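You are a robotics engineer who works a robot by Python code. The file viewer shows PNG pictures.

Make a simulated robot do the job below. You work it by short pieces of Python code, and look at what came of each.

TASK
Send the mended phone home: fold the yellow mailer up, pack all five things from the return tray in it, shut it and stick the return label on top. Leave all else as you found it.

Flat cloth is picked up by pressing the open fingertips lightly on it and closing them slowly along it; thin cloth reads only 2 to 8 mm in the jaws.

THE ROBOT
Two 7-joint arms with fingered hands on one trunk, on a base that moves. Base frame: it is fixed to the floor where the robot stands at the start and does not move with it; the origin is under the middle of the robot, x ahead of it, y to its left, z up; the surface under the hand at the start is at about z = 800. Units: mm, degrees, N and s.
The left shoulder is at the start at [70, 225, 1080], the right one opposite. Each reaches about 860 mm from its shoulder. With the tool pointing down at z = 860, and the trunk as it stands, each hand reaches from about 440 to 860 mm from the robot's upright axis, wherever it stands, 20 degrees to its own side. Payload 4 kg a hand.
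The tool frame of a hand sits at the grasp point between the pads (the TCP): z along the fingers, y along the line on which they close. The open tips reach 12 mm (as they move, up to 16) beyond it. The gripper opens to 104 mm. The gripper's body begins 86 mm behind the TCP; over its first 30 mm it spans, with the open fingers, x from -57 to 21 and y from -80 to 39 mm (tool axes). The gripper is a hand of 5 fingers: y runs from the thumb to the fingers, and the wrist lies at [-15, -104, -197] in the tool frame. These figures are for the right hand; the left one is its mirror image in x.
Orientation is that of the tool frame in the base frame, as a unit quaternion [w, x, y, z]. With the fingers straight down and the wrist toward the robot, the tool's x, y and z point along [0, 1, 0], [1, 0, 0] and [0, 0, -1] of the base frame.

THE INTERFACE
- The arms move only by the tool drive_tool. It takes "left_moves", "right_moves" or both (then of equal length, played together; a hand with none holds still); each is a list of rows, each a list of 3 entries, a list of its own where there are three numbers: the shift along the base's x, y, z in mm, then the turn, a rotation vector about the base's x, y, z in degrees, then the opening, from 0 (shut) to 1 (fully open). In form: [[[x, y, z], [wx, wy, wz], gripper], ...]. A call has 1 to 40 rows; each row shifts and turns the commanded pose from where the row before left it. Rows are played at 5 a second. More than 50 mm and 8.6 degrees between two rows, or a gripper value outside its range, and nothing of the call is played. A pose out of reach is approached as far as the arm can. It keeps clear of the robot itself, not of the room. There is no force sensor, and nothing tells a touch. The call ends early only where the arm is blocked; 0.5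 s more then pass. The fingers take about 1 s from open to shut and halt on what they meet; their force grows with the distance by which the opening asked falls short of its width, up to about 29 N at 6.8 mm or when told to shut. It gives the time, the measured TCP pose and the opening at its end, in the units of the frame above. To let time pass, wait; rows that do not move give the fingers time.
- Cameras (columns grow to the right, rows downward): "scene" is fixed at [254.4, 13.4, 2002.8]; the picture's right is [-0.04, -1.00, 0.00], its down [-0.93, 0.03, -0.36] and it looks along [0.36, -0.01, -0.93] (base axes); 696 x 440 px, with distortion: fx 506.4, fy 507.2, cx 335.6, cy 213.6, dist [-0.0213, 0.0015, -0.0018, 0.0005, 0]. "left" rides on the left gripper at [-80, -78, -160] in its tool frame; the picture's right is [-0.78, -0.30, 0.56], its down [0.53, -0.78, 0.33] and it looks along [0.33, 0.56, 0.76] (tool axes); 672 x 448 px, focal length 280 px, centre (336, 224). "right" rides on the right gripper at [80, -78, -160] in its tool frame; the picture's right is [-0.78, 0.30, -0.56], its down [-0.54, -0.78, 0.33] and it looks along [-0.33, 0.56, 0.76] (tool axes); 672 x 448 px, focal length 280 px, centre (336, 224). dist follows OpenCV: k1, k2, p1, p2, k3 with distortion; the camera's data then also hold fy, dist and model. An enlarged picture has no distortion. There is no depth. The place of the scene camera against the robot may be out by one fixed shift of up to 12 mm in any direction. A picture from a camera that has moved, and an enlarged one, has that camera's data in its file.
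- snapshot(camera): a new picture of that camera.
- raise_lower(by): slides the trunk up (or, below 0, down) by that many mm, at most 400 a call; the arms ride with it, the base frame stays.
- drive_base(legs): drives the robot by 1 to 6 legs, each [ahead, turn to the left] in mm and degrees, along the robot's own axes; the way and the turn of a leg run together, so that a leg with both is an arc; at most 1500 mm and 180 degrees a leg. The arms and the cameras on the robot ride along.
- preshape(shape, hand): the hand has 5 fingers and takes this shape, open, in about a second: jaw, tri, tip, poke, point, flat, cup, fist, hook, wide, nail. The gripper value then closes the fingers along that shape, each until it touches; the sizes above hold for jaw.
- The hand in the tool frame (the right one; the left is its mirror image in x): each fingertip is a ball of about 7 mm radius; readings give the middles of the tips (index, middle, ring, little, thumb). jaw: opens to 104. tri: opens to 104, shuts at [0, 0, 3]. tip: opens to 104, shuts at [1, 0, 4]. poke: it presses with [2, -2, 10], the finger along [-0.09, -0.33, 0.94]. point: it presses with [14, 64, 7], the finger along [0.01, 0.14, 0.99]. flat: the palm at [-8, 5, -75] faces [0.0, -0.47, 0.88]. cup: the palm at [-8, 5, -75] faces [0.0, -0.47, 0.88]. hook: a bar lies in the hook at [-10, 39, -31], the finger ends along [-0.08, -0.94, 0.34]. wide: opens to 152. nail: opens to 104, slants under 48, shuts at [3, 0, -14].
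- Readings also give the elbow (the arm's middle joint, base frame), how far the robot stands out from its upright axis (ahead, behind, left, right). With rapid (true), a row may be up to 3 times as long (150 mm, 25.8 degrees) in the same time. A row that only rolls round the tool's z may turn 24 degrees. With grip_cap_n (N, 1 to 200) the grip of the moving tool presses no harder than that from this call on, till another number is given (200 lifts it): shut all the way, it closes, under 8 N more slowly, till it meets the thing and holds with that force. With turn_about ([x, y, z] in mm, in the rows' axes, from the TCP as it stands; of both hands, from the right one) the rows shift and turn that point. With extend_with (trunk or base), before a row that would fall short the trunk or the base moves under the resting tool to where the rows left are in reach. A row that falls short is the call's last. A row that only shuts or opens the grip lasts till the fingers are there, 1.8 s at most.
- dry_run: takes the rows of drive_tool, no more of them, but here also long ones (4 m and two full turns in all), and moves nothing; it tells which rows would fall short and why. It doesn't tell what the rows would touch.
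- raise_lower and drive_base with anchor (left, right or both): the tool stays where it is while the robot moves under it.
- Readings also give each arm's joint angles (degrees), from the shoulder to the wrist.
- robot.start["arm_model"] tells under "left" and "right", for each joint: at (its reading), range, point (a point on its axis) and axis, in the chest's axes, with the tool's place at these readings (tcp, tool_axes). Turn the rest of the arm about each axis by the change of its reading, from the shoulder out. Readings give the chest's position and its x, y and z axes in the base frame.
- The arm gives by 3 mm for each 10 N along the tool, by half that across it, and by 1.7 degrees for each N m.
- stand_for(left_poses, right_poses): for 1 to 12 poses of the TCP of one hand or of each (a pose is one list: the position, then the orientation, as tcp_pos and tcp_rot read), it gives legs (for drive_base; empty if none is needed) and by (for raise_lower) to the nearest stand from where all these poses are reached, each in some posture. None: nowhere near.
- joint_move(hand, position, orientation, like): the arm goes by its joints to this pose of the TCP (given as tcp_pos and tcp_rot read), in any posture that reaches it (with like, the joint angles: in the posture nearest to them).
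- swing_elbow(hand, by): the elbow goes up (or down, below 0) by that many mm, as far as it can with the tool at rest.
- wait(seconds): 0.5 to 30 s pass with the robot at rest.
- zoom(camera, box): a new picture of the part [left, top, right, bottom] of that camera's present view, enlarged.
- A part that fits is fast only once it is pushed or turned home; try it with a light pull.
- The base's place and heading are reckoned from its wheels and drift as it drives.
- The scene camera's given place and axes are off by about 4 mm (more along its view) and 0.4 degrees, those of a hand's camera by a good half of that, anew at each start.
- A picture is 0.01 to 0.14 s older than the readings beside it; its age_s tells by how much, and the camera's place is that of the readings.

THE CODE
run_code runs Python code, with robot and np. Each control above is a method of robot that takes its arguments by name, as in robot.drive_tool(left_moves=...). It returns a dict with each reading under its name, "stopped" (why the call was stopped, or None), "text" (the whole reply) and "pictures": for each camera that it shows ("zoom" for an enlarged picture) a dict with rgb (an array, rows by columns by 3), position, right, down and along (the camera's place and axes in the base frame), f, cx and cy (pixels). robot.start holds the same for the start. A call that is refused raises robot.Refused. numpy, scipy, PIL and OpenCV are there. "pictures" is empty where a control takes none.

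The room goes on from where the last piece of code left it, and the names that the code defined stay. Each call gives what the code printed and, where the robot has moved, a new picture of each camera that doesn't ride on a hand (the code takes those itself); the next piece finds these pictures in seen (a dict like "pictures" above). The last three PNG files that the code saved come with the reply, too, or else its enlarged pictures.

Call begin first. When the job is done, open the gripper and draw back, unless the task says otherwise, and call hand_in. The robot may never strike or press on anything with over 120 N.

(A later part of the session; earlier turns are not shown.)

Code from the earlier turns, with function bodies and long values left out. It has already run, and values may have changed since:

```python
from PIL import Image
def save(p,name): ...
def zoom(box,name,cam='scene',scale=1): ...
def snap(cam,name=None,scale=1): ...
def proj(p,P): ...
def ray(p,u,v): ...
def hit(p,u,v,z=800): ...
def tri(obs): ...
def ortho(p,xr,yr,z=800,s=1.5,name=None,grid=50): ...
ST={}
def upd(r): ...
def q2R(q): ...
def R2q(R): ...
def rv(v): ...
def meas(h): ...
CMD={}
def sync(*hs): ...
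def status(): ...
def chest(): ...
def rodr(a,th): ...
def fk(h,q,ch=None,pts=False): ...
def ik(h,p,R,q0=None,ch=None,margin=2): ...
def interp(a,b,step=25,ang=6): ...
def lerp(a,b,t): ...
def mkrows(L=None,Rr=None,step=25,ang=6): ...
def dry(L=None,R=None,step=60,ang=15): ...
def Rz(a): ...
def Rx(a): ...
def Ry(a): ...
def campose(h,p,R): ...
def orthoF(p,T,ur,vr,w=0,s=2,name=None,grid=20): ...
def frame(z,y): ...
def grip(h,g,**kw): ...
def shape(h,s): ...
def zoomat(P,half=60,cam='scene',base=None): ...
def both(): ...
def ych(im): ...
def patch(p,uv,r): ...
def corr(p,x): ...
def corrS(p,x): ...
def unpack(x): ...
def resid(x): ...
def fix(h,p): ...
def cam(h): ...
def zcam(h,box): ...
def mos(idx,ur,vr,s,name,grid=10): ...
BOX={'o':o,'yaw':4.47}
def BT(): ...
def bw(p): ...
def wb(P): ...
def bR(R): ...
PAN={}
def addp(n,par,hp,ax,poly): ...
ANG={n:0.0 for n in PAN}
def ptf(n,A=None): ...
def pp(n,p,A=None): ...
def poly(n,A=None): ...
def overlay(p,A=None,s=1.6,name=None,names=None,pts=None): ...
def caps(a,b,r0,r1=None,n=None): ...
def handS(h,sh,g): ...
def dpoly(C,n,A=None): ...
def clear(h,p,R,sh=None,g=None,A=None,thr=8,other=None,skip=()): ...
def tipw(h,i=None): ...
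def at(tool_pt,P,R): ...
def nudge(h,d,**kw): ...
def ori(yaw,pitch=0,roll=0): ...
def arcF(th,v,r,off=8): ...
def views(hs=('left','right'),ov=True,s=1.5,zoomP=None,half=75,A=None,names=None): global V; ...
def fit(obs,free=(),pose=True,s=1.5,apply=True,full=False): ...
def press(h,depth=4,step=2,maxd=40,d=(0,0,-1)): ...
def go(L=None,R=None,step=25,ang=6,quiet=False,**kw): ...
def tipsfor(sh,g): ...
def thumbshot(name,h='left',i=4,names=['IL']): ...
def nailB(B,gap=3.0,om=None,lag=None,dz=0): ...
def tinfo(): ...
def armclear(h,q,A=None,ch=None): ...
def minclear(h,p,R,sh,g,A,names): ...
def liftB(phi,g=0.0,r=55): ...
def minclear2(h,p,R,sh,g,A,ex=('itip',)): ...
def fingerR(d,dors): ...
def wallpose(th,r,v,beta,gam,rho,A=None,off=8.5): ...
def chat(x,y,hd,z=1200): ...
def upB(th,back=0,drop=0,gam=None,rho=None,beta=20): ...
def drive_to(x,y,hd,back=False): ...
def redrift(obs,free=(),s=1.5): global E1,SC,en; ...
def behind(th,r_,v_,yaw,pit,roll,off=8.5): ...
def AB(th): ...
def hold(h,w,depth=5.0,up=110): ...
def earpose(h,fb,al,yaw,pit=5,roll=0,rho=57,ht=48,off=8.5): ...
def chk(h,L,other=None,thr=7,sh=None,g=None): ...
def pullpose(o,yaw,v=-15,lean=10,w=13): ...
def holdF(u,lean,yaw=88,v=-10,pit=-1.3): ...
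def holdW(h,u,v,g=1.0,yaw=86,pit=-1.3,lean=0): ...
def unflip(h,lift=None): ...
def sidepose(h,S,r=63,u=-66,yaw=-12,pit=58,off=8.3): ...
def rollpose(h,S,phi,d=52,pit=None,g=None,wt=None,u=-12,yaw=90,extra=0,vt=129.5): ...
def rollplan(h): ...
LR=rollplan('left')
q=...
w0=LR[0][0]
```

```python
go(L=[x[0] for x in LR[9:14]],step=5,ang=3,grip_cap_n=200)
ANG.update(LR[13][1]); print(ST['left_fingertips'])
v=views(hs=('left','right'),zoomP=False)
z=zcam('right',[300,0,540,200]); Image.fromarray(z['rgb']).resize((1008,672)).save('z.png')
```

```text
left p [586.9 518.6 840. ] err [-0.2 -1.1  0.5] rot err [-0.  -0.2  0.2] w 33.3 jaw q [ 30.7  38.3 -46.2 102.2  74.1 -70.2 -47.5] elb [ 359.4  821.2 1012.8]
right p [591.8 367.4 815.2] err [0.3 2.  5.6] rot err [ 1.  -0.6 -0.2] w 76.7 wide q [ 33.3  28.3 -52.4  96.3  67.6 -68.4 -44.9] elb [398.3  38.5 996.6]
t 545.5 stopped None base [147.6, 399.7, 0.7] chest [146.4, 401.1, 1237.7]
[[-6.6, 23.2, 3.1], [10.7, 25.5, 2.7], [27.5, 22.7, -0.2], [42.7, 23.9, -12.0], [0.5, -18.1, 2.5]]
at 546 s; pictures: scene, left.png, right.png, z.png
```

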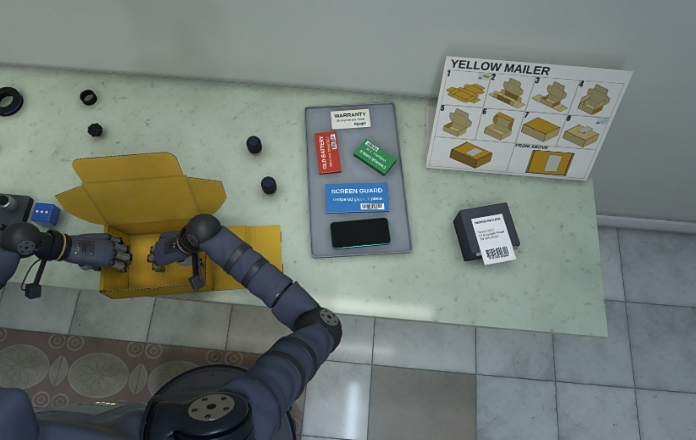

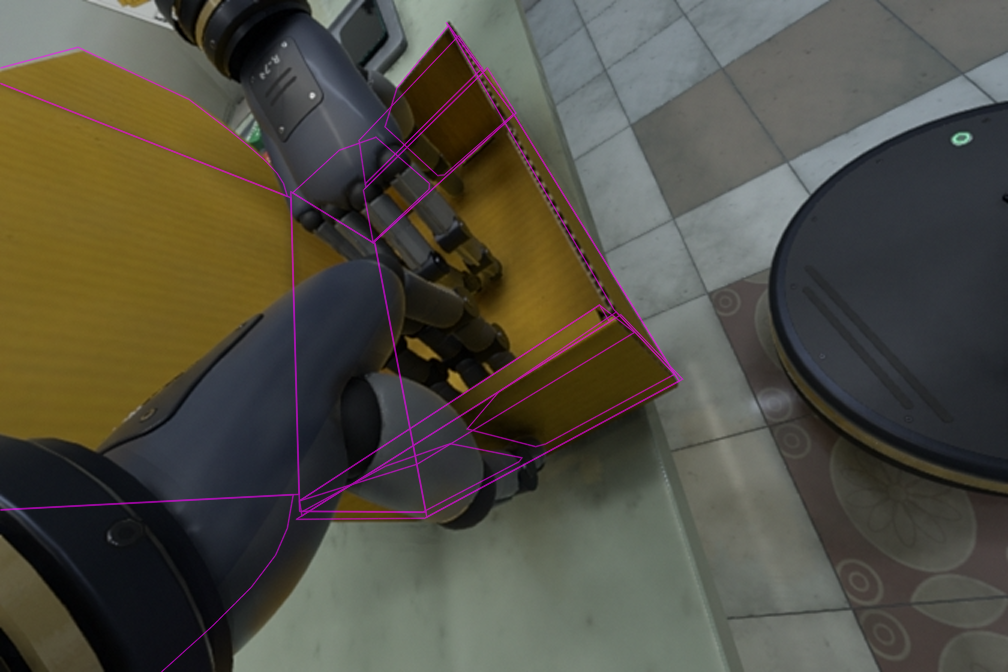

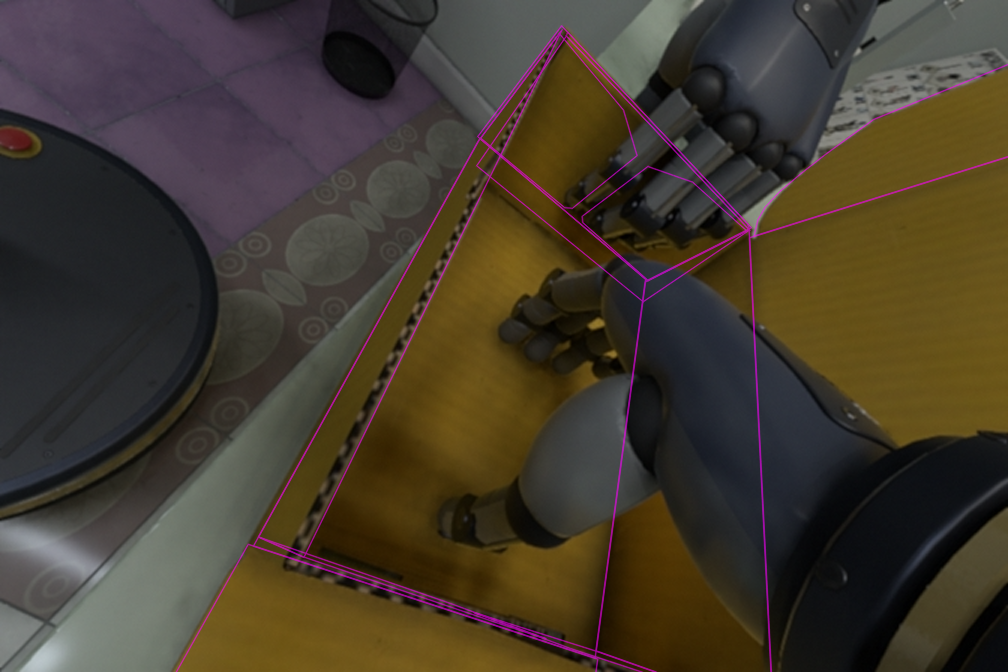

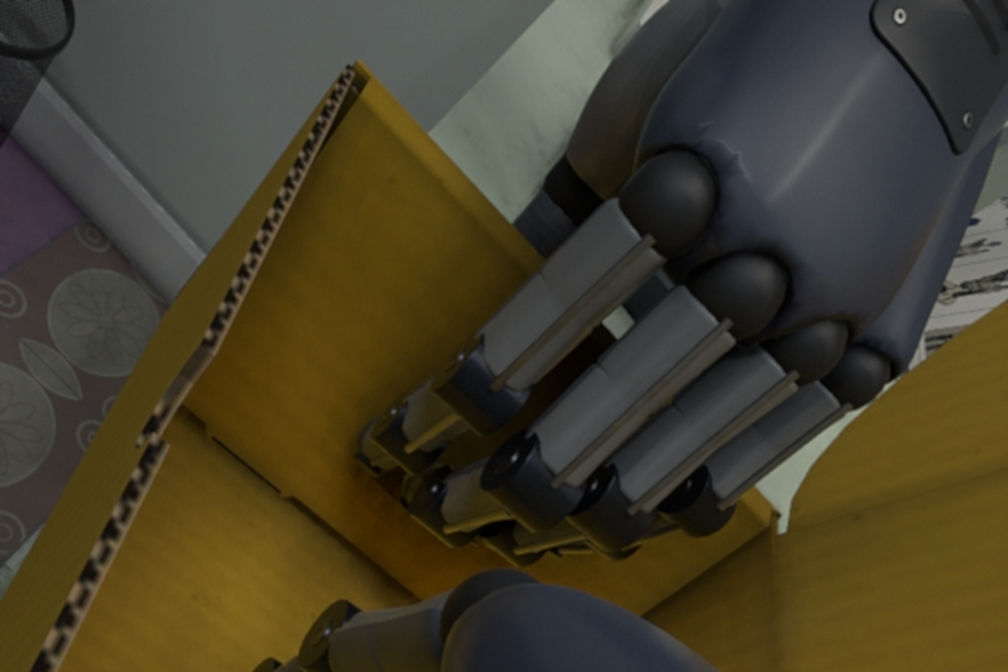

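```python
status()
import inspect
for i,(w,A) in enumerate(LR):
    print(i, np.round(wb(w[0]),1), w[2] if len(w)>2 else None, {k:round(v,1) for k,v in A.items() if k in('SL','PL','IL')})
print(ANG)
```

```text
left p [586.9 518.6 840. ] err [-0.2 -1.1  0.5] rot err [-0.  -0.2  0.2] w 33.3 jaw q [ 30.7  38.3 -46.2 102.2  74.1 -70.2 -47.5] elb [ 359.4  821.2 1012.8]
right p [591.8 367.4 815.2] err [0.3 2.  5.6] rot err [ 1.  -0.6 -0.2] w 76.7 wide q [ 33.3  28.3 -52.4  96.3  67.6 -68.4 -44.9] elb [398.3  38.5 996.6]
t 545.5 stopped None base [147.6, 399.7, 0.7] chest [146.4, 401.1, 1237.7]
0 [-15.4 247.9  73.5] 0.2 {'SL': 51, 'PL': 0.0, 'IL': 0.0}
1 [-14.7 218.9  97.4] 0.2 {'SL': 55, 'PL': 0.0, 'IL': 0.0}
2 [-14.4 191.6 113.6] 0.3 {'SL': 68, 'PL': 3.0, 'IL': 3.0}
3 [-13.5 162.1 120.7] 0.4 {'SL': 80, 'PL': 6.5, 'IL': 6.5}
4 [-12.  134.1 118.4] 0.5 {'SL': 89, 'PL': 12.5, 'IL': 12.5}
5 [-12.  121.2 108.1] 0.6 {'SL': 89, 'PL': 22.5, 'IL': 22.5}
6 [-12.  108.8  95.1] 0.62 {'SL': 89, 'PL': 32.5, 'IL': 32.5}
7 [-12.  102.6  82.8] 0.6288451319557016 {'SL': 89, 'PL': 40.0, 'IL': 40.0}
8 [-12.   98.4  76.3] 0.5836243435515825 {'SL': 89.5, 'PL': 46.0, 'IL': 46.0}
9 [-12.   97.6  68.7] 0.5507791563519783 {'SL': 89.5, 'PL': 52.5, 'IL': 52.5}
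10 [-12.   98.4  59.8] 0.4966182392512734 {'SL': 89.5, 'PL': 60.0, 'IL': 60.0}
11 [-12.  100.8  51.4] 0.42291111751655336 {'SL': 89.5, 'PL': 67.5, 'IL': 67.5}
12 [-12.  104.8  42.8] 0.3344831592289359 {'SL': 90, 'PL': 75.0, 'IL': 75.0}
13 [-12.  109.4  36.7] 0.23839616236976457 {'SL': 90, 'PL': 81.5, 'IL': 81.5}
14 [-12.  113.5  33.3] 0.15633888890130632 {'SL': 90, 'PL': 86.5, 'IL': 86.5}
15 [-12.  116.5  31.4] 0.09578150118888859 {'SL': 90, 'PL': 90.0, 'IL': 90.0}
{'base': 0, 'F': np.float64(89.50877924920097), 'B': np.float64(89.99519466913686), 'lid': np.float64(-13.002341020443454), 'T': 0.0, 'FL': 90, 'BL': np.float64(88.95165698210924), 'SL': 90, 'PL': 81.5, 'IL': 81.5, 'WL': np.float64(-1.0928885454527253), 'FR': np.float64(89.63456592353361), 'BR': np.float64(89.34323510730961), 'SR': 0.0, 'PR': 0.0, 'IR': 0.0, 'WR': 0.0}
at 546 s; pictures: none, as the robot has not moved
```

```python
go(L=[x[0] for x in LR[14:]],step=3)
ANG.update(PL=90,IL=90)
views(zoomP=bw([0,100,40]),half=45)
```

```text
left p [587.  523.  838.5] err [ 0.2 -3.8  4.3] rot err [-0.5 -0.3 -0. ] w 23.9 jaw q [ 31.1  38.5 -46.6 102.2  73.6 -70.8 -47.3] elb [ 359.6  826.8 1016.7]
right p [591.6 366.8 814.4] err [0.1 1.4 4.8] rot err [ 0.8 -0.4 -0.3] w 76.4 wide q [ 33.3  28.3 -52.5  96.2  67.5 -68.4 -44.9] elb [398.3  38.5 996.6]
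t 547.3 stopped None base [147.6, 399.7, 0.7] chest [146.0, 400.7, 1237.8]
at 547 s; pictures: scene, left.png, right.png, scene.png
```

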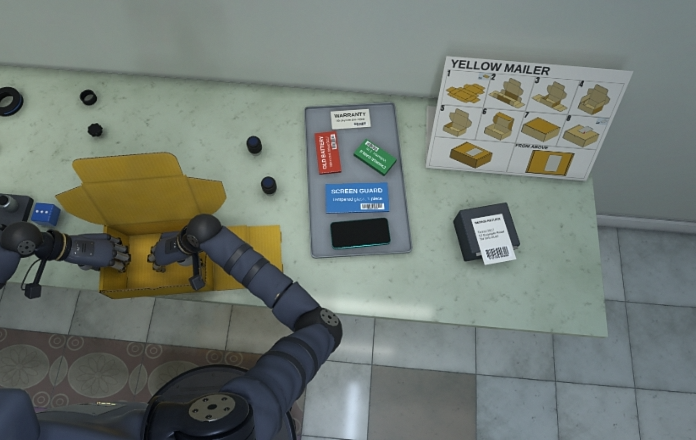

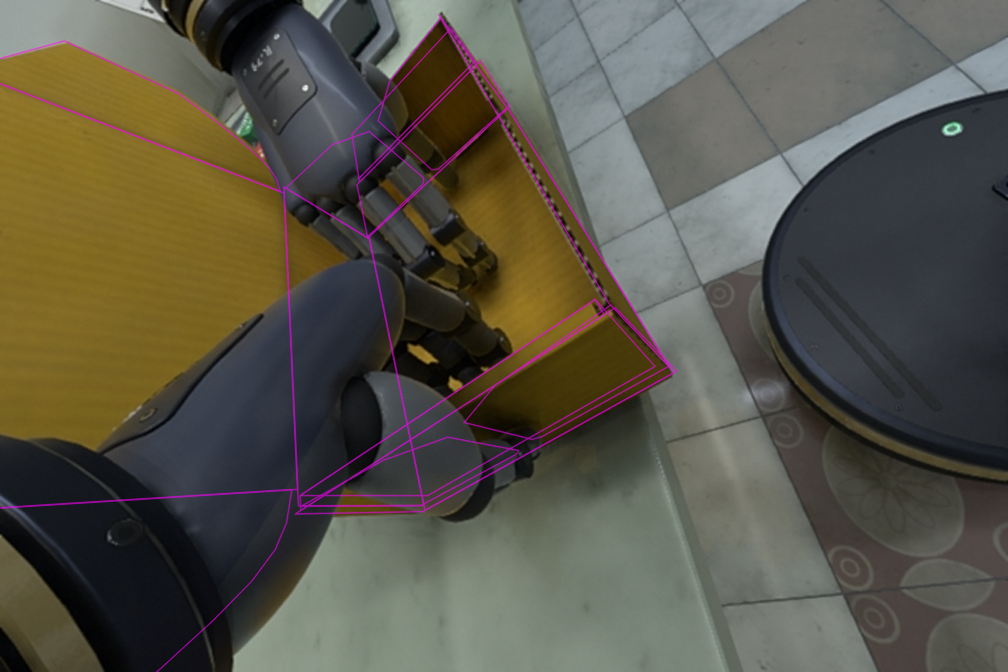

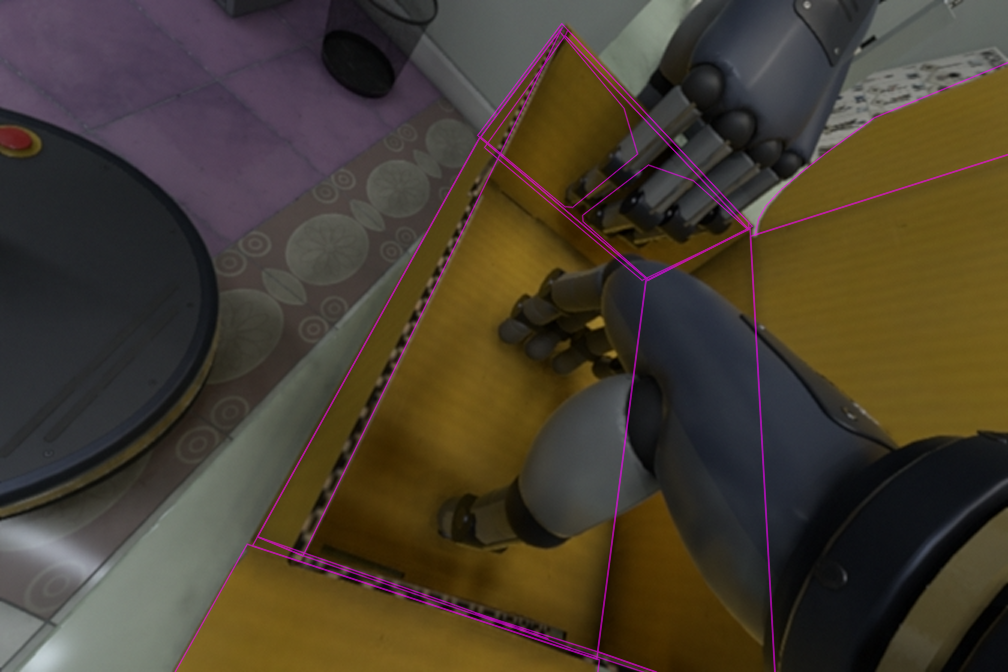

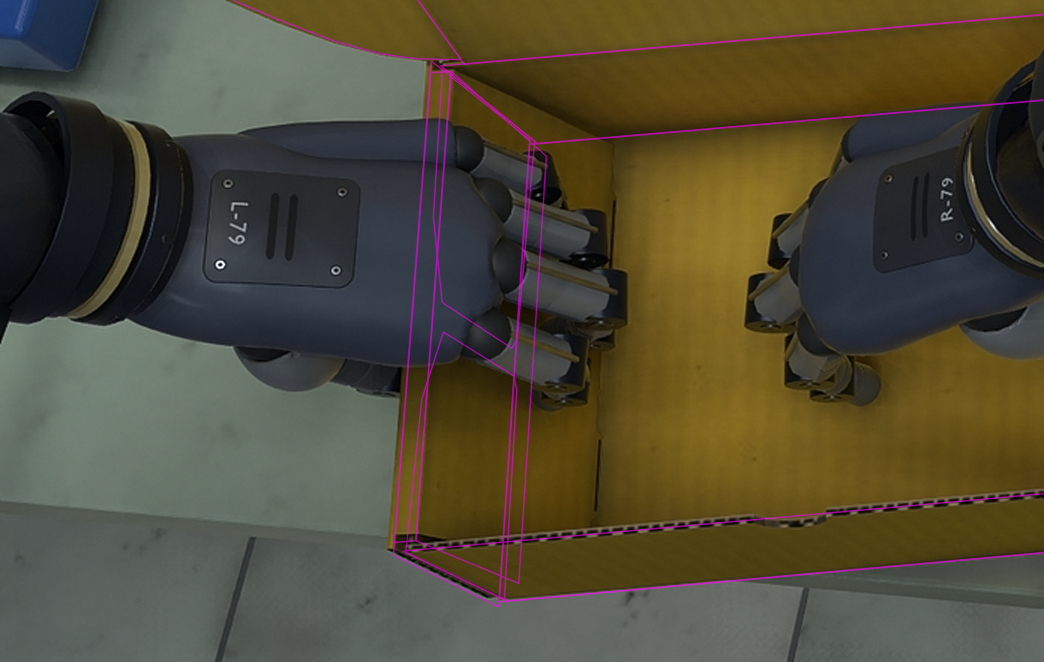

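```python
print(np.round([wb(t) for t in tipw('left')],1))
from PIL import Image
z=zcam('right',[300,60,540,220]); Image.fromarray(z['rgb']).resize((1008,672)).save('a.png')
z=zcam('left',[220,180,460,340]); Image.fromarray(z['rgb']).resize((1008,672)).save('b.png')
print(PAN.keys())
```

```text
[[-18.1  92.7  31. ]
 [ -1.5  91.8  32. ]
 [ 16.2  92.6  35.5]
 [ 30.7  93.3  47. ]
 [-11.6 125.9  33.5]]
dict_keys(['base', 'F', 'B', 'lid', 'T', 'FL', 'BL', 'SL', 'PL', 'IL', 'WL', 'FR', 'BR', 'SR', 'PR', 'IR', 'WR'])
at 547 s; pictures: a.png, b.png
```

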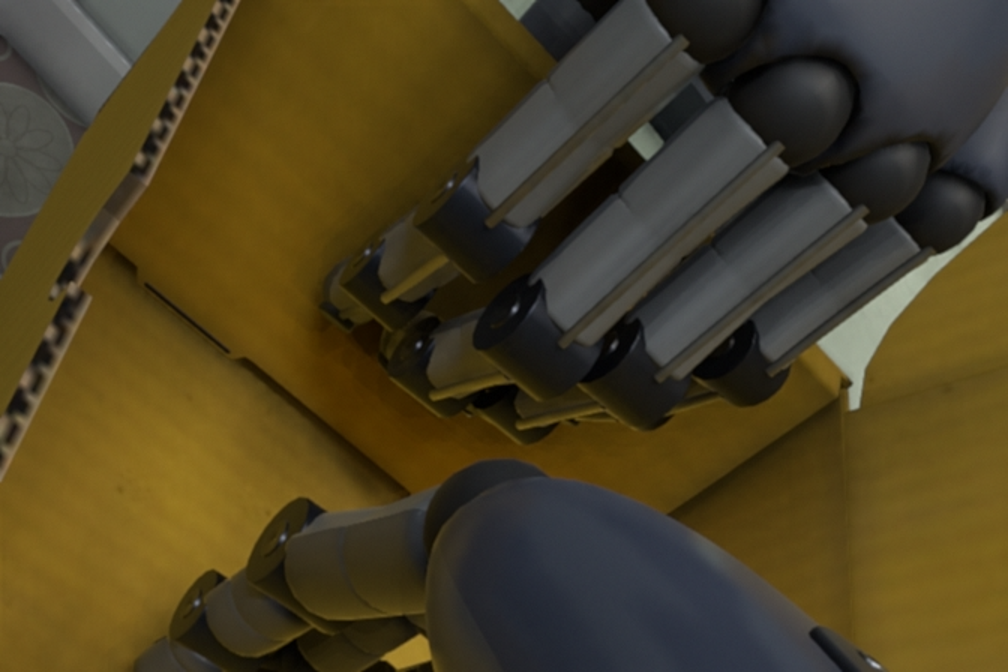

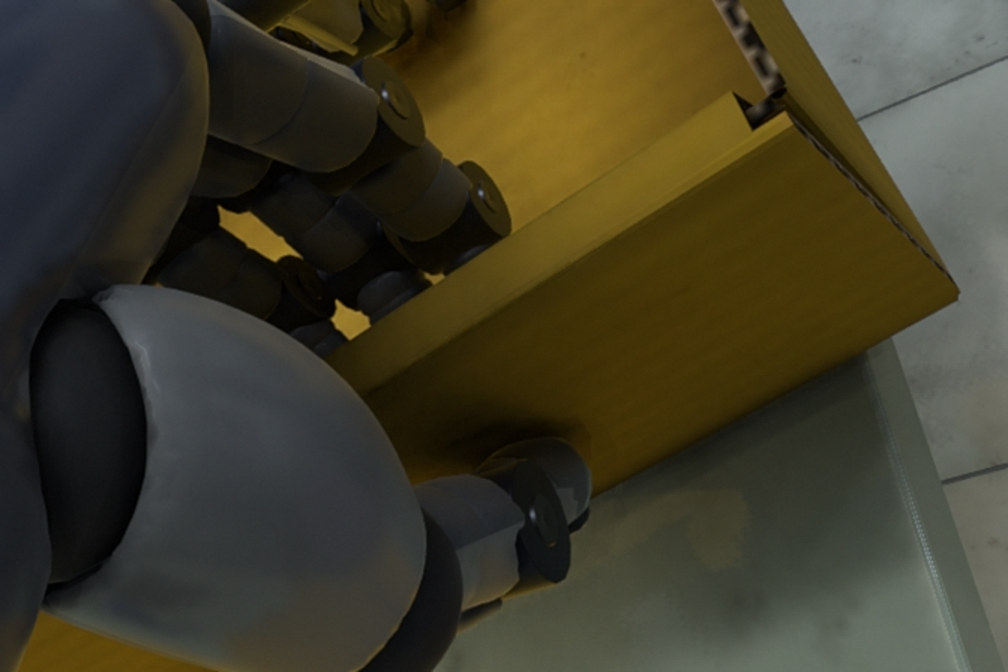

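```python
for i in range(7):
    nudge('left',np.array([0,-0.3,1.5]),quiet=True)
    e=meas('left')[0]-CMD['left'][0]
    print(i,np.round(e,1),ST['left_opening'] if 'left_opening' in ST else '',np.round([wb(t)[1:] for t in tipw('left')[[0,1,4]]],1).tolist(), np.round(meas('right')[0]-CMD['right'][0],1))
status()
views(zoomP=bw([0,100,40]),half=45)
```

```text
0 [ 0.3 -3.2  3. ]  [[93.0, 31.2], [92.1, 32.3], [126.5, 34.5]] [0.3 1.9 5. ]
1 [-0.2 -2.7  1.7]  [[94.4, 31.4], [93.0, 32.5], [125.5, 34.4]] [1.5 2.1 6.2]
2 [-0.6 -2.5 -0.1]  [[94.9, 32.0], [94.0, 32.6], [125.4, 34.1]] [1.7 1.9 5.7]
3 [ 0.1 -0.1 -1.7]  [[96.9, 31.8], [96.0, 32.4], [126.6, 34.9]] [1.5 1.9 5.7]
4 [ 0.2  2.4 -4.4]  [[104.4, 31.6], [103.3, 32.2], [122.5, 33.7]] [1.9 1.9 5.9]
5 [ 0.4  0.1 -3.4]  [[102.0, 33.5], [100.7, 34.7], [122.2, 35.9]] [1.3 1.2 5.5]
6 [0.8 0.4 0.5]  [[103.2, 37.9], [101.6, 38.9], [124.1, 38.9]] [ 1.  -0.2  5.8]
left p [587.6 525.1 845.2] err [0.8 0.4 0.5] rot err [ 0.1 -0.   0.2] w 9.4 jaw q [ 31.8  38.7 -46.5 103.1  73.5 -72.  -45.9] elb [ 360.8  828.4 1020. ]
right p [592.5 365.2 815.4] err [ 1.  -0.2  5.8] rot err [ 0.8 -0.4 -0.2] w 76.5 wide q [ 33.3  28.4 -52.4  96.4  67.7 -68.5 -44.9] elb [397.   36.8 995.9]
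t 552.7 stopped None base [147.6, 399.7, 0.7] chest [145.9, 402.4, 1238.5]
at 553 s; pictures: scene, left.png, right.png, scene.png
```

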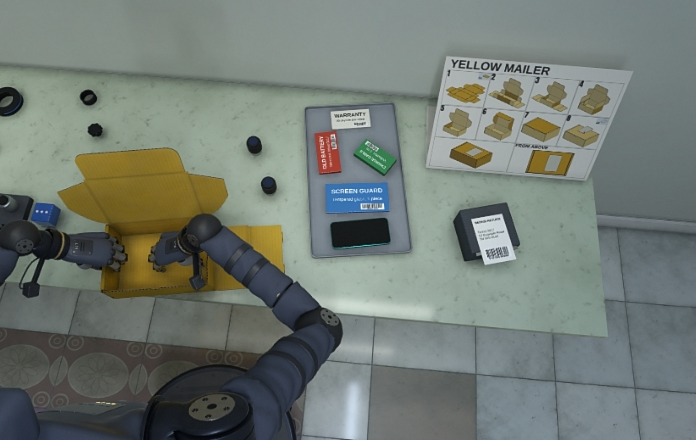

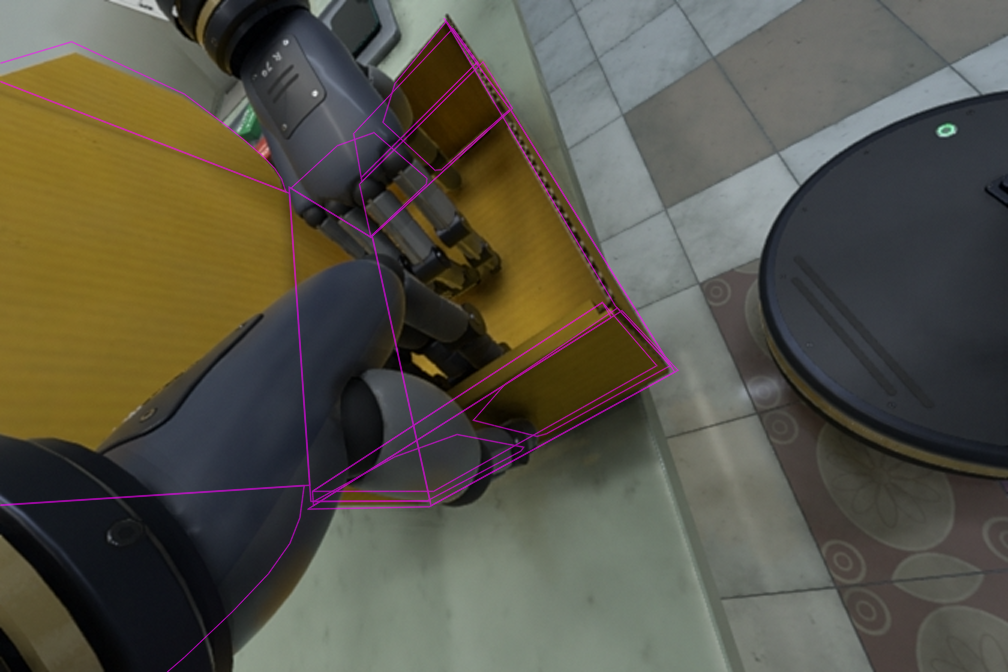

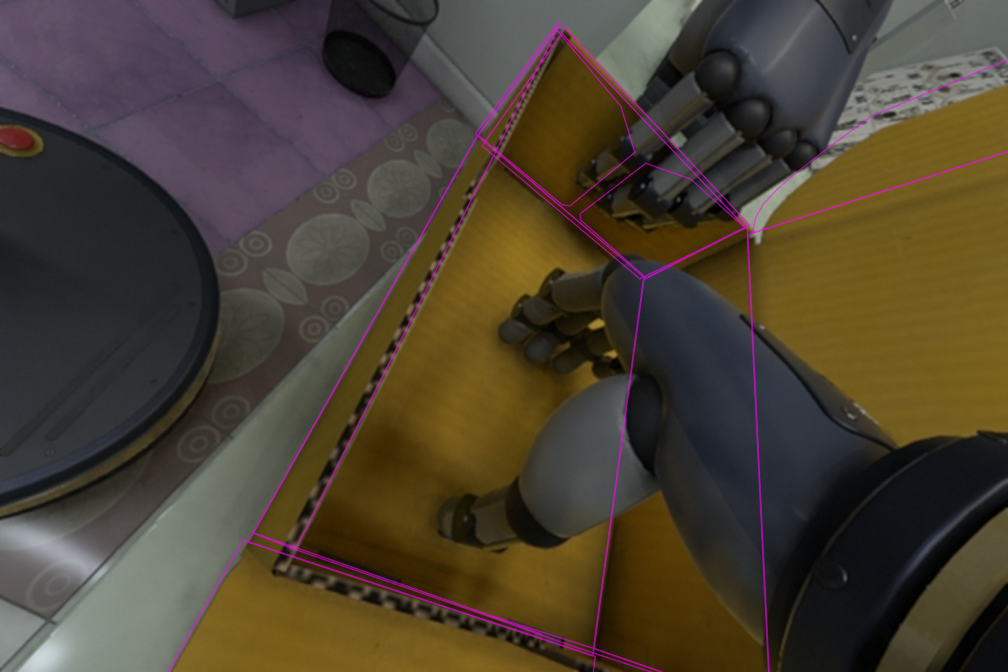

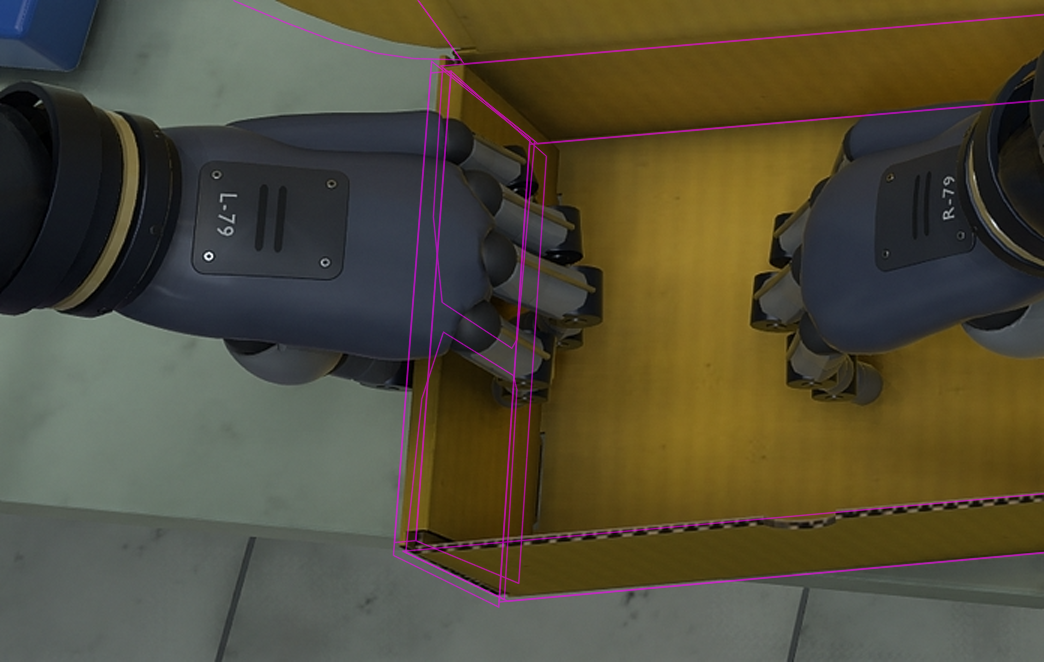

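```python
for i in range(6):
    nudge('left',np.array([0,0,-1.5]),quiet=True)
    e=meas('left')[0]-CMD['left'][0]
    print(i,np.round(e,1),np.round([wb(t)[1:] for t in tipw('left')[[0,1,4]]],1).tolist(), np.round(meas('right')[0]-CMD['right'][0],1))
    if e[2]>2.2: break
status()
p,R=CMD['left']
go(L=[(p,R,0.2),(p,R,0.3),(p+[0,-5,0],R,0.45)])
print(np.round([wb(t)[1:] for t in tipw('left')[[0,1,4]]],1).tolist())
views(hs=('right',),zoomP=bw([0,100,40]),half=45)
z=zcam('right',[300,60,540,220]); Image.fromarray(z['rgb']).resize((1008,672)).save('a.png')
```

```text
0 [ 0.9 -0.6  0.1] [[102.2, 36.0], [99.4, 37.0], [123.9, 38.4]] [ 1.1 -0.7  5.6]
1 [1.1 1.7 0.5] [[104.5, 34.9], [101.6, 35.9], [126.2, 37.3]] [ 1.1 -0.2  5.6]
2 [-0.5  1.  -0.9] [[103.9, 32.0], [101.0, 33.0], [125.5, 34.4]] [1.1 0.3 6.2]
3 [-0.3  1.3  0.2] [[104.2, 31.6], [101.3, 32.6], [125.8, 34.0]] [1.1 0.1 5.7]
4 [1.  0.6 0.6] [[103.4, 30.5], [100.5, 31.5], [125.1, 32.9]] [1.  0.1 5.7]
5 [1.9 0.6 1.1] [[103.4, 29.5], [100.5, 30.5], [125.0, 31.8]] [1.  0.3 5.8]
left p [588.7 525.3 836.8] err [1.9 0.6 1.1] rot err [ 0.  -0.   0.1] w 8.3 jaw q [ 31.2  38.5 -46.8 102.   73.3 -71.1 -47.1] elb [ 361.6  825.  1019. ]
right p [592.5 365.7 815.4] err [1.  0.3 5.8] rot err [ 1.  -0.4 -0.2] w 77.0 wide q [ 33.3  28.4 -52.4  96.3  67.6 -68.4 -44.9] elb [393.5  36.1 995.1]
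t 556.5 stopped None base [147.6, 399.7, 0.7] chest [145.8, 402.1, 1238.5]
left p [586.7 520.5 835.2] err [-0.1  0.8 -0.5] rot err [0.  0.1 0.2] w 43.6 jaw q [ 31.3  37.8 -47.2 101.8  72.6 -71.1 -46.4] elb [ 363.1  818.8 1016.5]
right p [591.6 367.1 815.4] err [0.1 1.7 5.8] rot err [ 1.  -0.4 -0.2] w 76.5 wide q [ 33.3  28.3 -52.4  96.3  67.6 -68.4 -44.9] elb [397.6  37.5 995.9]
t 558.6 stopped None base [147.6, 399.7, 0.7] chest [145.9, 402.4, 1238.5]
[[79.1, 27.0], [79.6, 27.0], [140.7, 29.8]]
at 559 s; pictures: scene, right.png, scene.png, a.png
```

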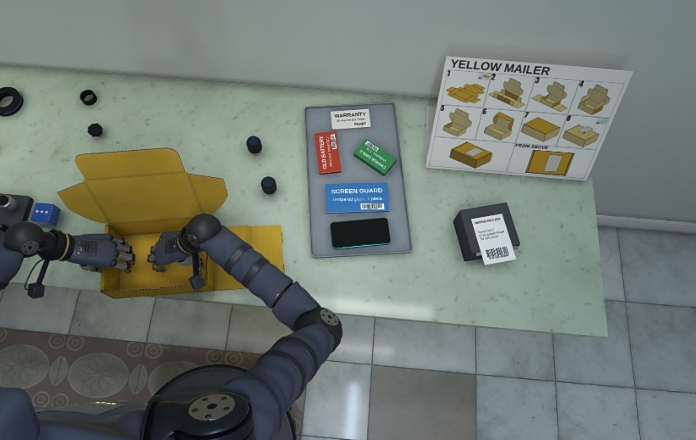

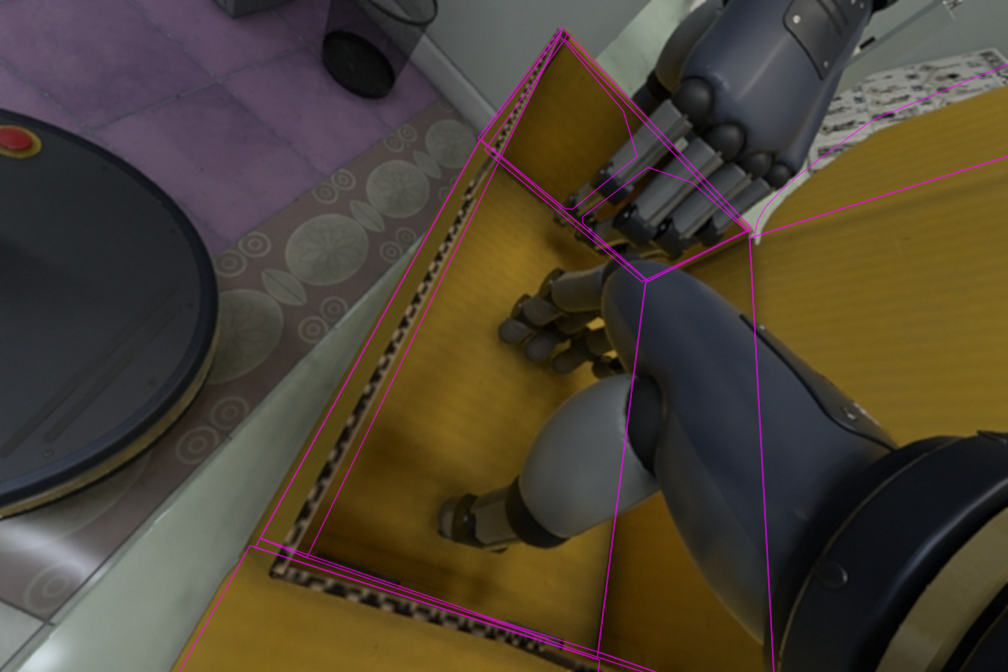

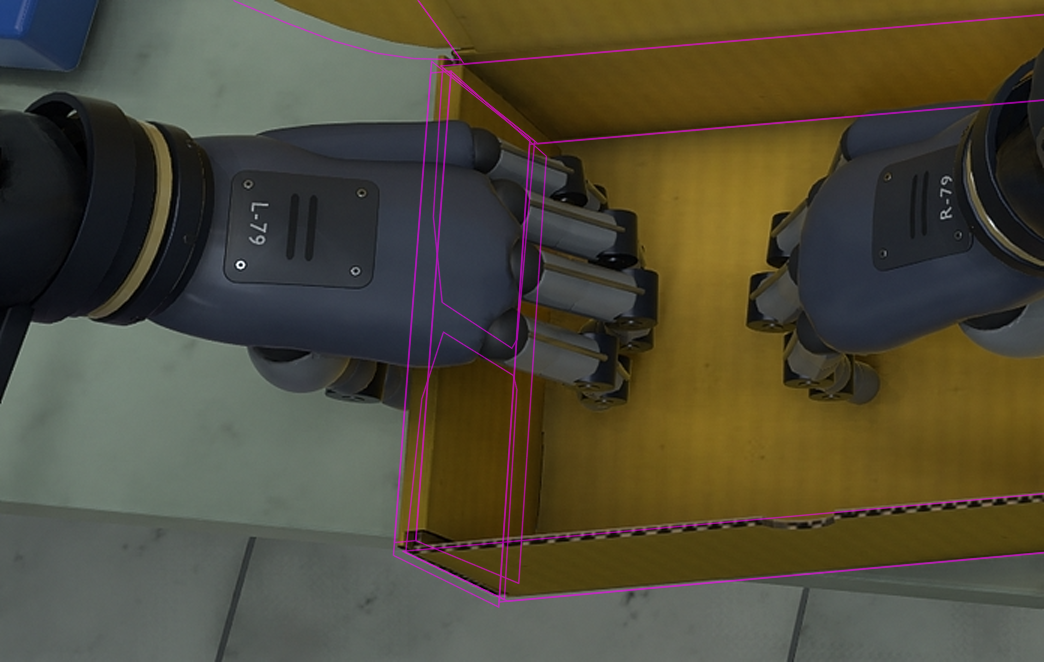

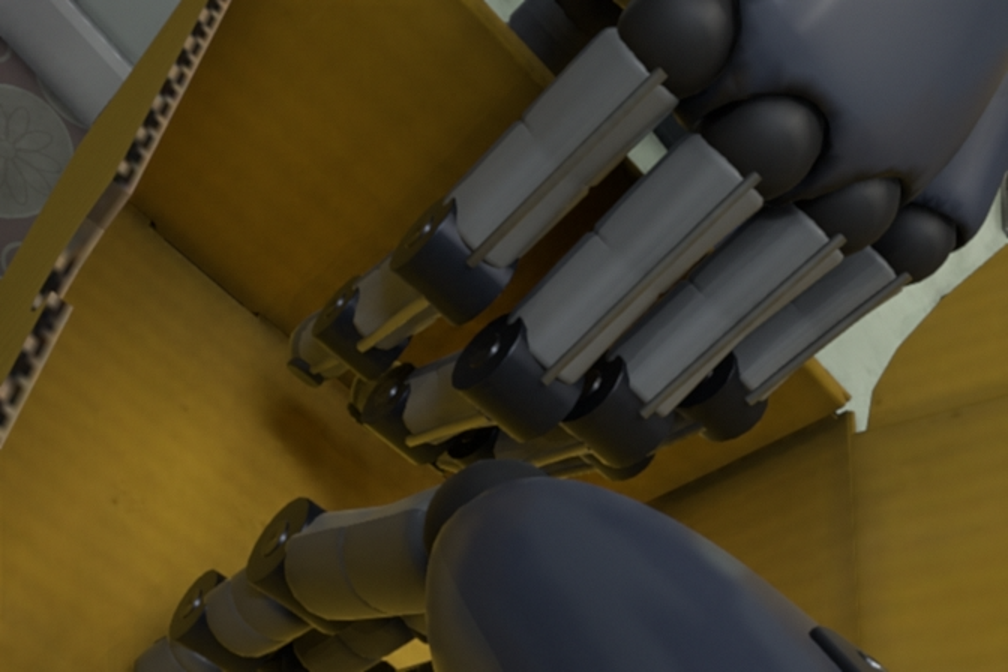

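```python
p,R=CMD['right']
go(R=[(p+[0,0,12],R),(p+[0,0,150],R)],step=15,quiet=True)
go(R=[(p+[-20,-90,190],R)],quiet=True)
p,R=CMD['left']
pg=LR[15][0][0]+np.array([0,-3,1.5])
go(L=[(pg,R,0.3)],step=4,quiet=True)
grip('left',0,grip_cap_n=20)
status()
def movebox(h,o1,yaw1,n=8,dz=0):
    p,R=CMD[h]; o0=BOX['o'].copy(); y0=BOX['yaw']; pl=Rz(-y0)@(p-o0); out=[]
    for t in np.linspace(0,1,n+1)[1:]:
        o=o0+t*(np.array([o1[0],o1[1],o0[2]])-o0); y=y0+t*(yaw1-y0)
        out.append((o+Rz(y)@pl+[0,0,dz],Rz(y-y0)@R))
    return out
BOX['o']=np.array([606.3,408.7,802.8])
mv=movebox('left',(592,411),-14,dz=1)
q=ST['left_joint angles']
for w in mv:
    q,e=ik('left',*w,q0=q); print(np.round(w[0]),q.round(),round(e,1))
dry(L=mv)
views(hs=('right',),zoomP=bw([0,0,40]),half=85)
```

```text
left p [589.  524.2 835.2] err [ 2.2  0.4 -0.5] rot err [0.  0.1 0.1] w 5.6 jaw q [ 31.2  38.3 -46.9 102.   73.  -71.2 -46.8] elb [ 359.4  823.  1016.1]
right p [572.1 276.1 998. ] err [ 0.6  0.7 -1.6] rot err [-0.2 -0.1  0.1] w 76.4 wide q [ 43.2  43.5 -38.1 116.8  86.5 -86.9 -33.2] elb [ 404.6  -40.4 1071.3]
t 566.5 stopped None base [147.6, 399.7, 0.7] chest [146.3, 401.9, 1238.7]
[589. 525. 837.] [ 32.  38. -47. 101.  74. -72. -50.] 0.0
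[592. 526. 837.] [ 33.  37. -47.  99.  76. -73. -52.] 0.0
[594. 526. 837.] [ 34.  37. -48.  98.  77. -74. -55.] 0.0
[597. 527. 837.] [ 35.  36. -48.  97.  78. -75. -57.] 0.0
[599. 527. 837.] [ 35.  36. -48.  95.  79. -77. -59.] 0.0
[602. 527. 837.] [ 36.  35. -49.  94.  80. -78. -62.] 0.0
[604. 527. 837.] [ 37.  35. -49.  93.  80. -79. -64.] 0.0
[606. 527. 837.] [ 38.  34. -49.  91.  81. -80. -66.] 0.0
8 every row is in reach
left fingertips at the last pose, as now bent (base frame): [[600.0, 522.0, 832.0], [617.0, 517.0, 832.0], [631.0, 511.0, 837.0], [647.0, 510.0, 848.0], [610.0, 539.0, 834.0]]
at 567 s; pictures: scene, right.png, scene.png
```

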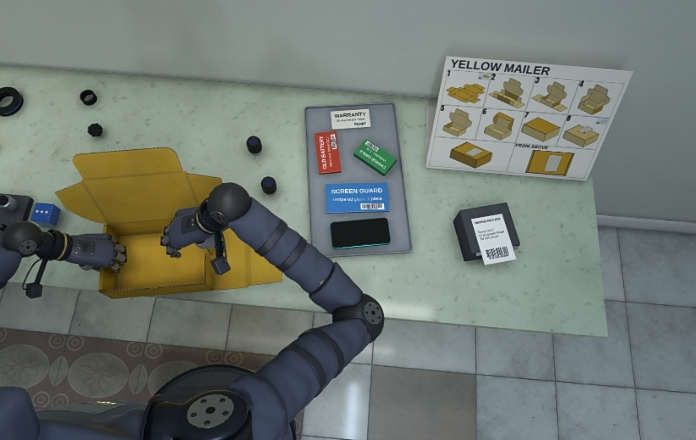

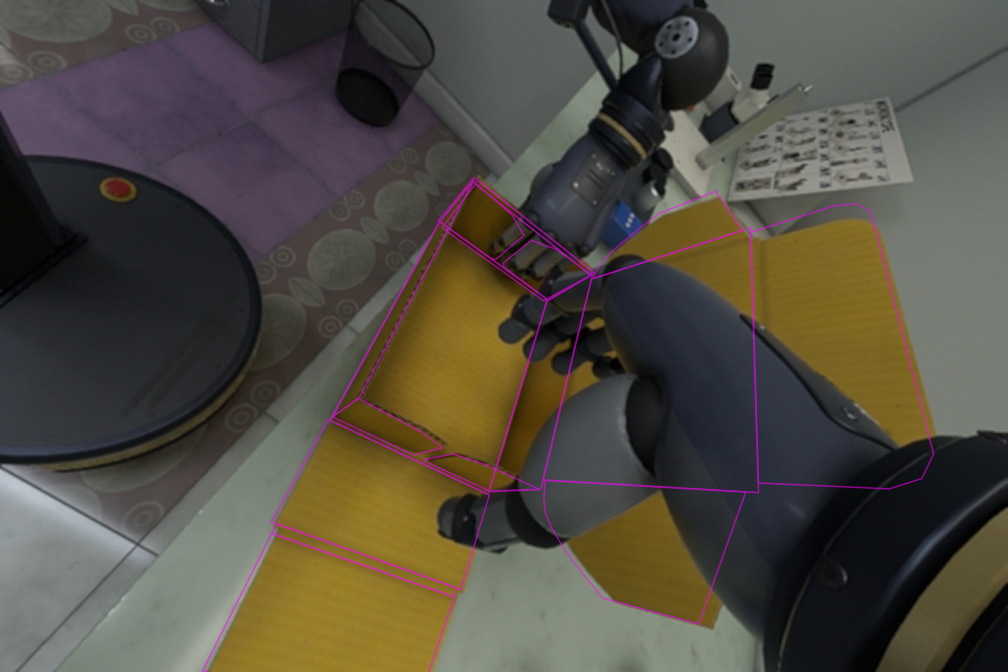

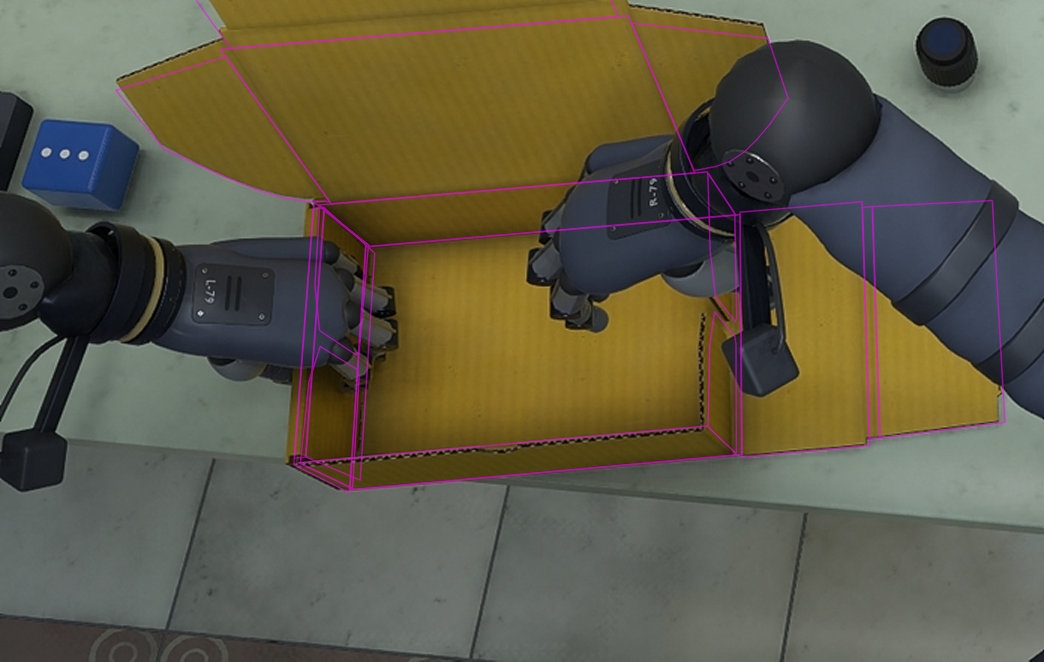

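```python
p,R=CMD['right']
go(R=[(p+[-40,-40,40],R)],quiet=True)
go(L=mv,step=6,ang=2)
BOX['o']=np.array([592,411,802.8]); BOX['yaw']=-14
views(hs=('left','right'),zoomP=bw([0,-40,40]),half=100)
```

```text
left p [605.8 528.5 837.3] err [-0.7  1.6  0.6] rot err [ 0.  -0.   0.4] w 3.7 jaw q [ 37.9  34.2 -49.2  91.6  81.  -79.7 -65.9] elb [ 394.5  802.3 1025.7]
right p [ 530.4  235.3 1037.9] err [-1.1 -0.1 -1.7] rot err [-0.2 -0.1  0.1] w 76.4 wide q [ 41.5  53.  -30.6 125.4  95.7 -88.4 -31. ] elb [ 373.5  -78.3 1095.8]
t 571.4 stopped None base [147.6, 399.7, 0.7] chest [146.4, 401.9, 1238.7]
at 571 s; pictures: scene, left.png, right.png, scene.png
```

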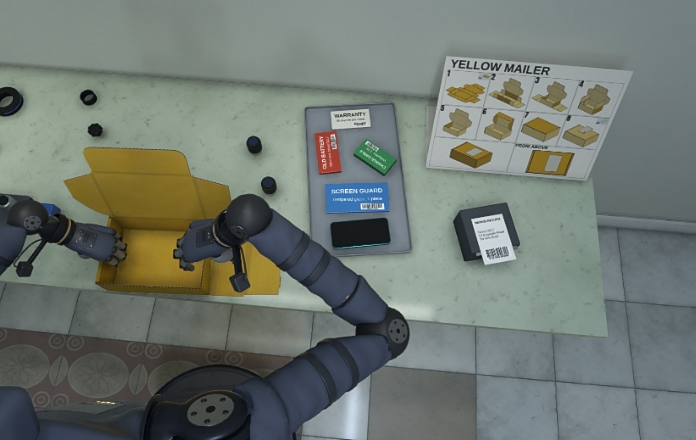

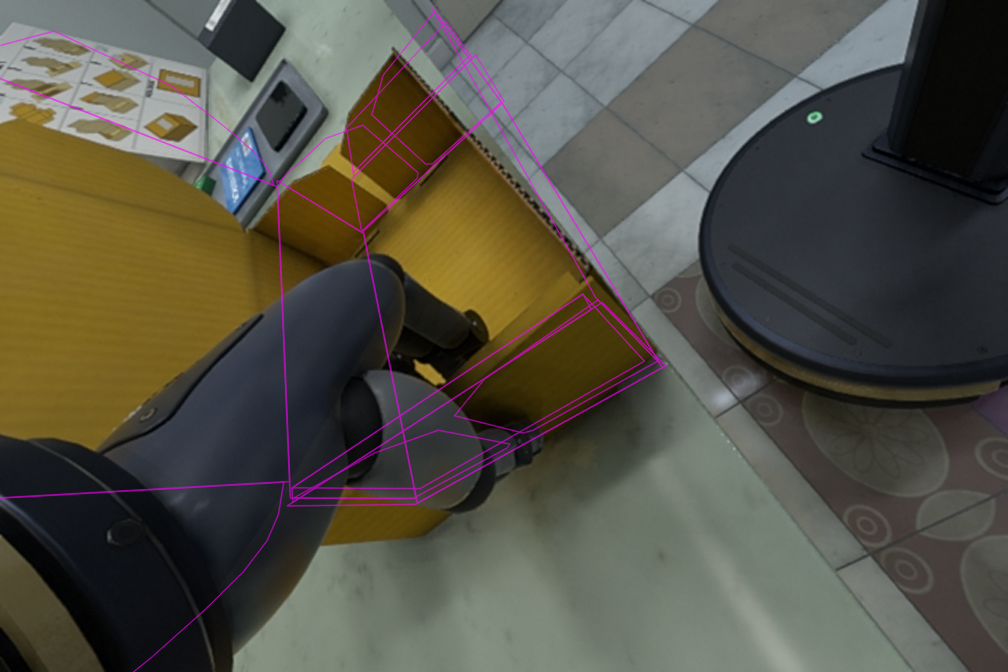

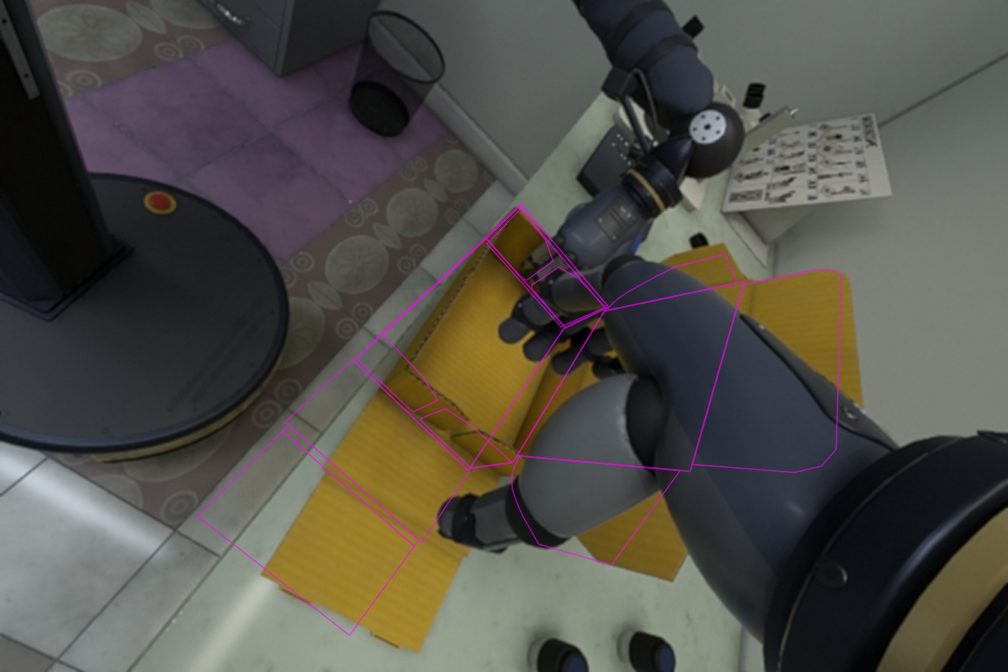

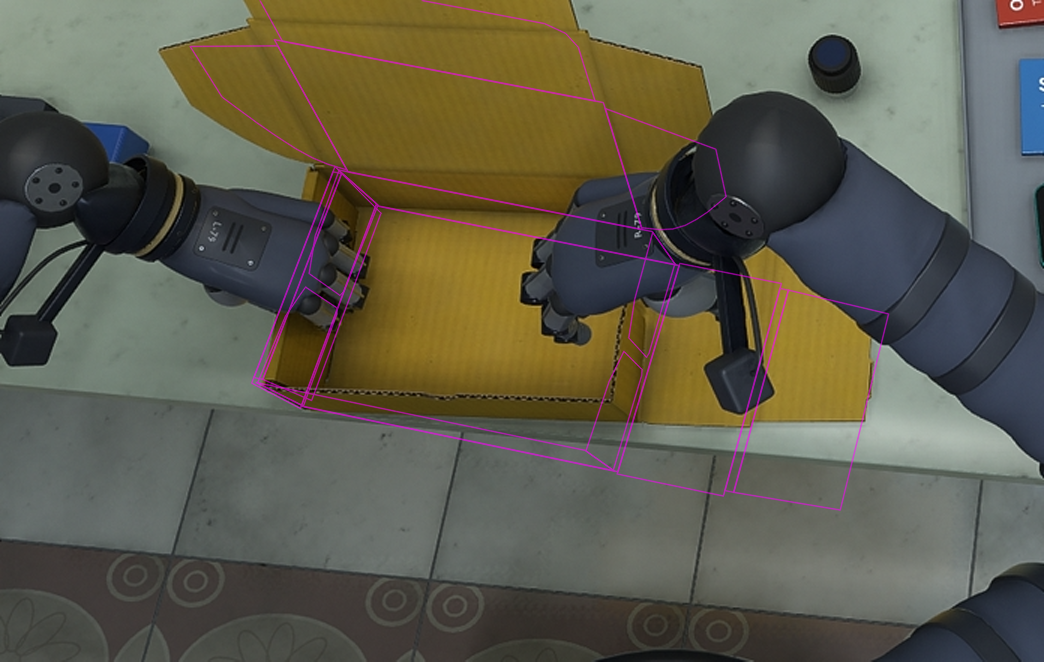

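```python
for n in ('SR','PR','IR','F','lid','T','WR'): print(n,np.round(PAN[n][3],1).tolist())
P_=PAN['IR'][3]; uI=abs(P_[0][0])
fit([('right','IR',(-uI,-284),(262,574)),('right','IR',(uI,-284),(418,651)),('scene','IR',(-uI,-284),(864,421)),('scene','base',(-79.3,-120.3),(637,423)),('scene','base',(-79.3,120.3),(303,405))])
views(hs=('left','right'),zoomP=bw([0,-40,40]),half=100)
```

```text
SR [[-81.0, -120.3, 0.0], [81.0, -120.3, 0.0], [81.0, -199.5, 0.0], [-81.0, -199.5, 0.0]]
PR [[-77.0, -199.5, 0.0], [77.0, -199.5, 0.0], [77.0, -206.0, 0.0], [-77.0, -206.0, 0.0]]
IR [[-77.0, -206.0, 0.0], [77.0, -206.0, 0.0], [74.0, -284.0, 0.0], [-74.0, -284.0, 0.0]]
F [[-79.3, -117.5, 0.0], [-79.3, 117.5, 0.0], [-158.5, 117.5, 0.0], [-158.5, -117.5, 0.0]]
lid [[158.0, -110.0, 0.0], [158.0, 110.0, 0.0], [312.5, 110.0, 0.0], [312.5, -110.0, 0.0]]
T [[312.5, -104.5, 0.0], [312.5, 104.5, 0.0], [368.0, 104.5, 0.0], [380.0, 99.0, 0.0], [386.0, 87.0, 0.0], [386.0, -87.0, 0.0], [380.0, -99.0, 0.0], [368.0, -104.5, 0.0]]
WR [[160.5, -110.0, 0.0], [306.0, -110.0, 0.0], [283.0, -180.0, 0.0], [226.0, -180.0, 0.0], [201.0, -164.0, 0.0], [187.5, -154.0, 0.0], [175.8, -144.0, 0.0], [167.5, -134.0, 0.0], [163.0, -124.0, 0.0]]
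box [612.1 412.8 802.8] -5.02 shift [20.1  1.8  9. ] {} res [2.7, 5.9, 4.0, 2.4, 5.3]
at 571 s; pictures: left.png, right.png, scene.png
```

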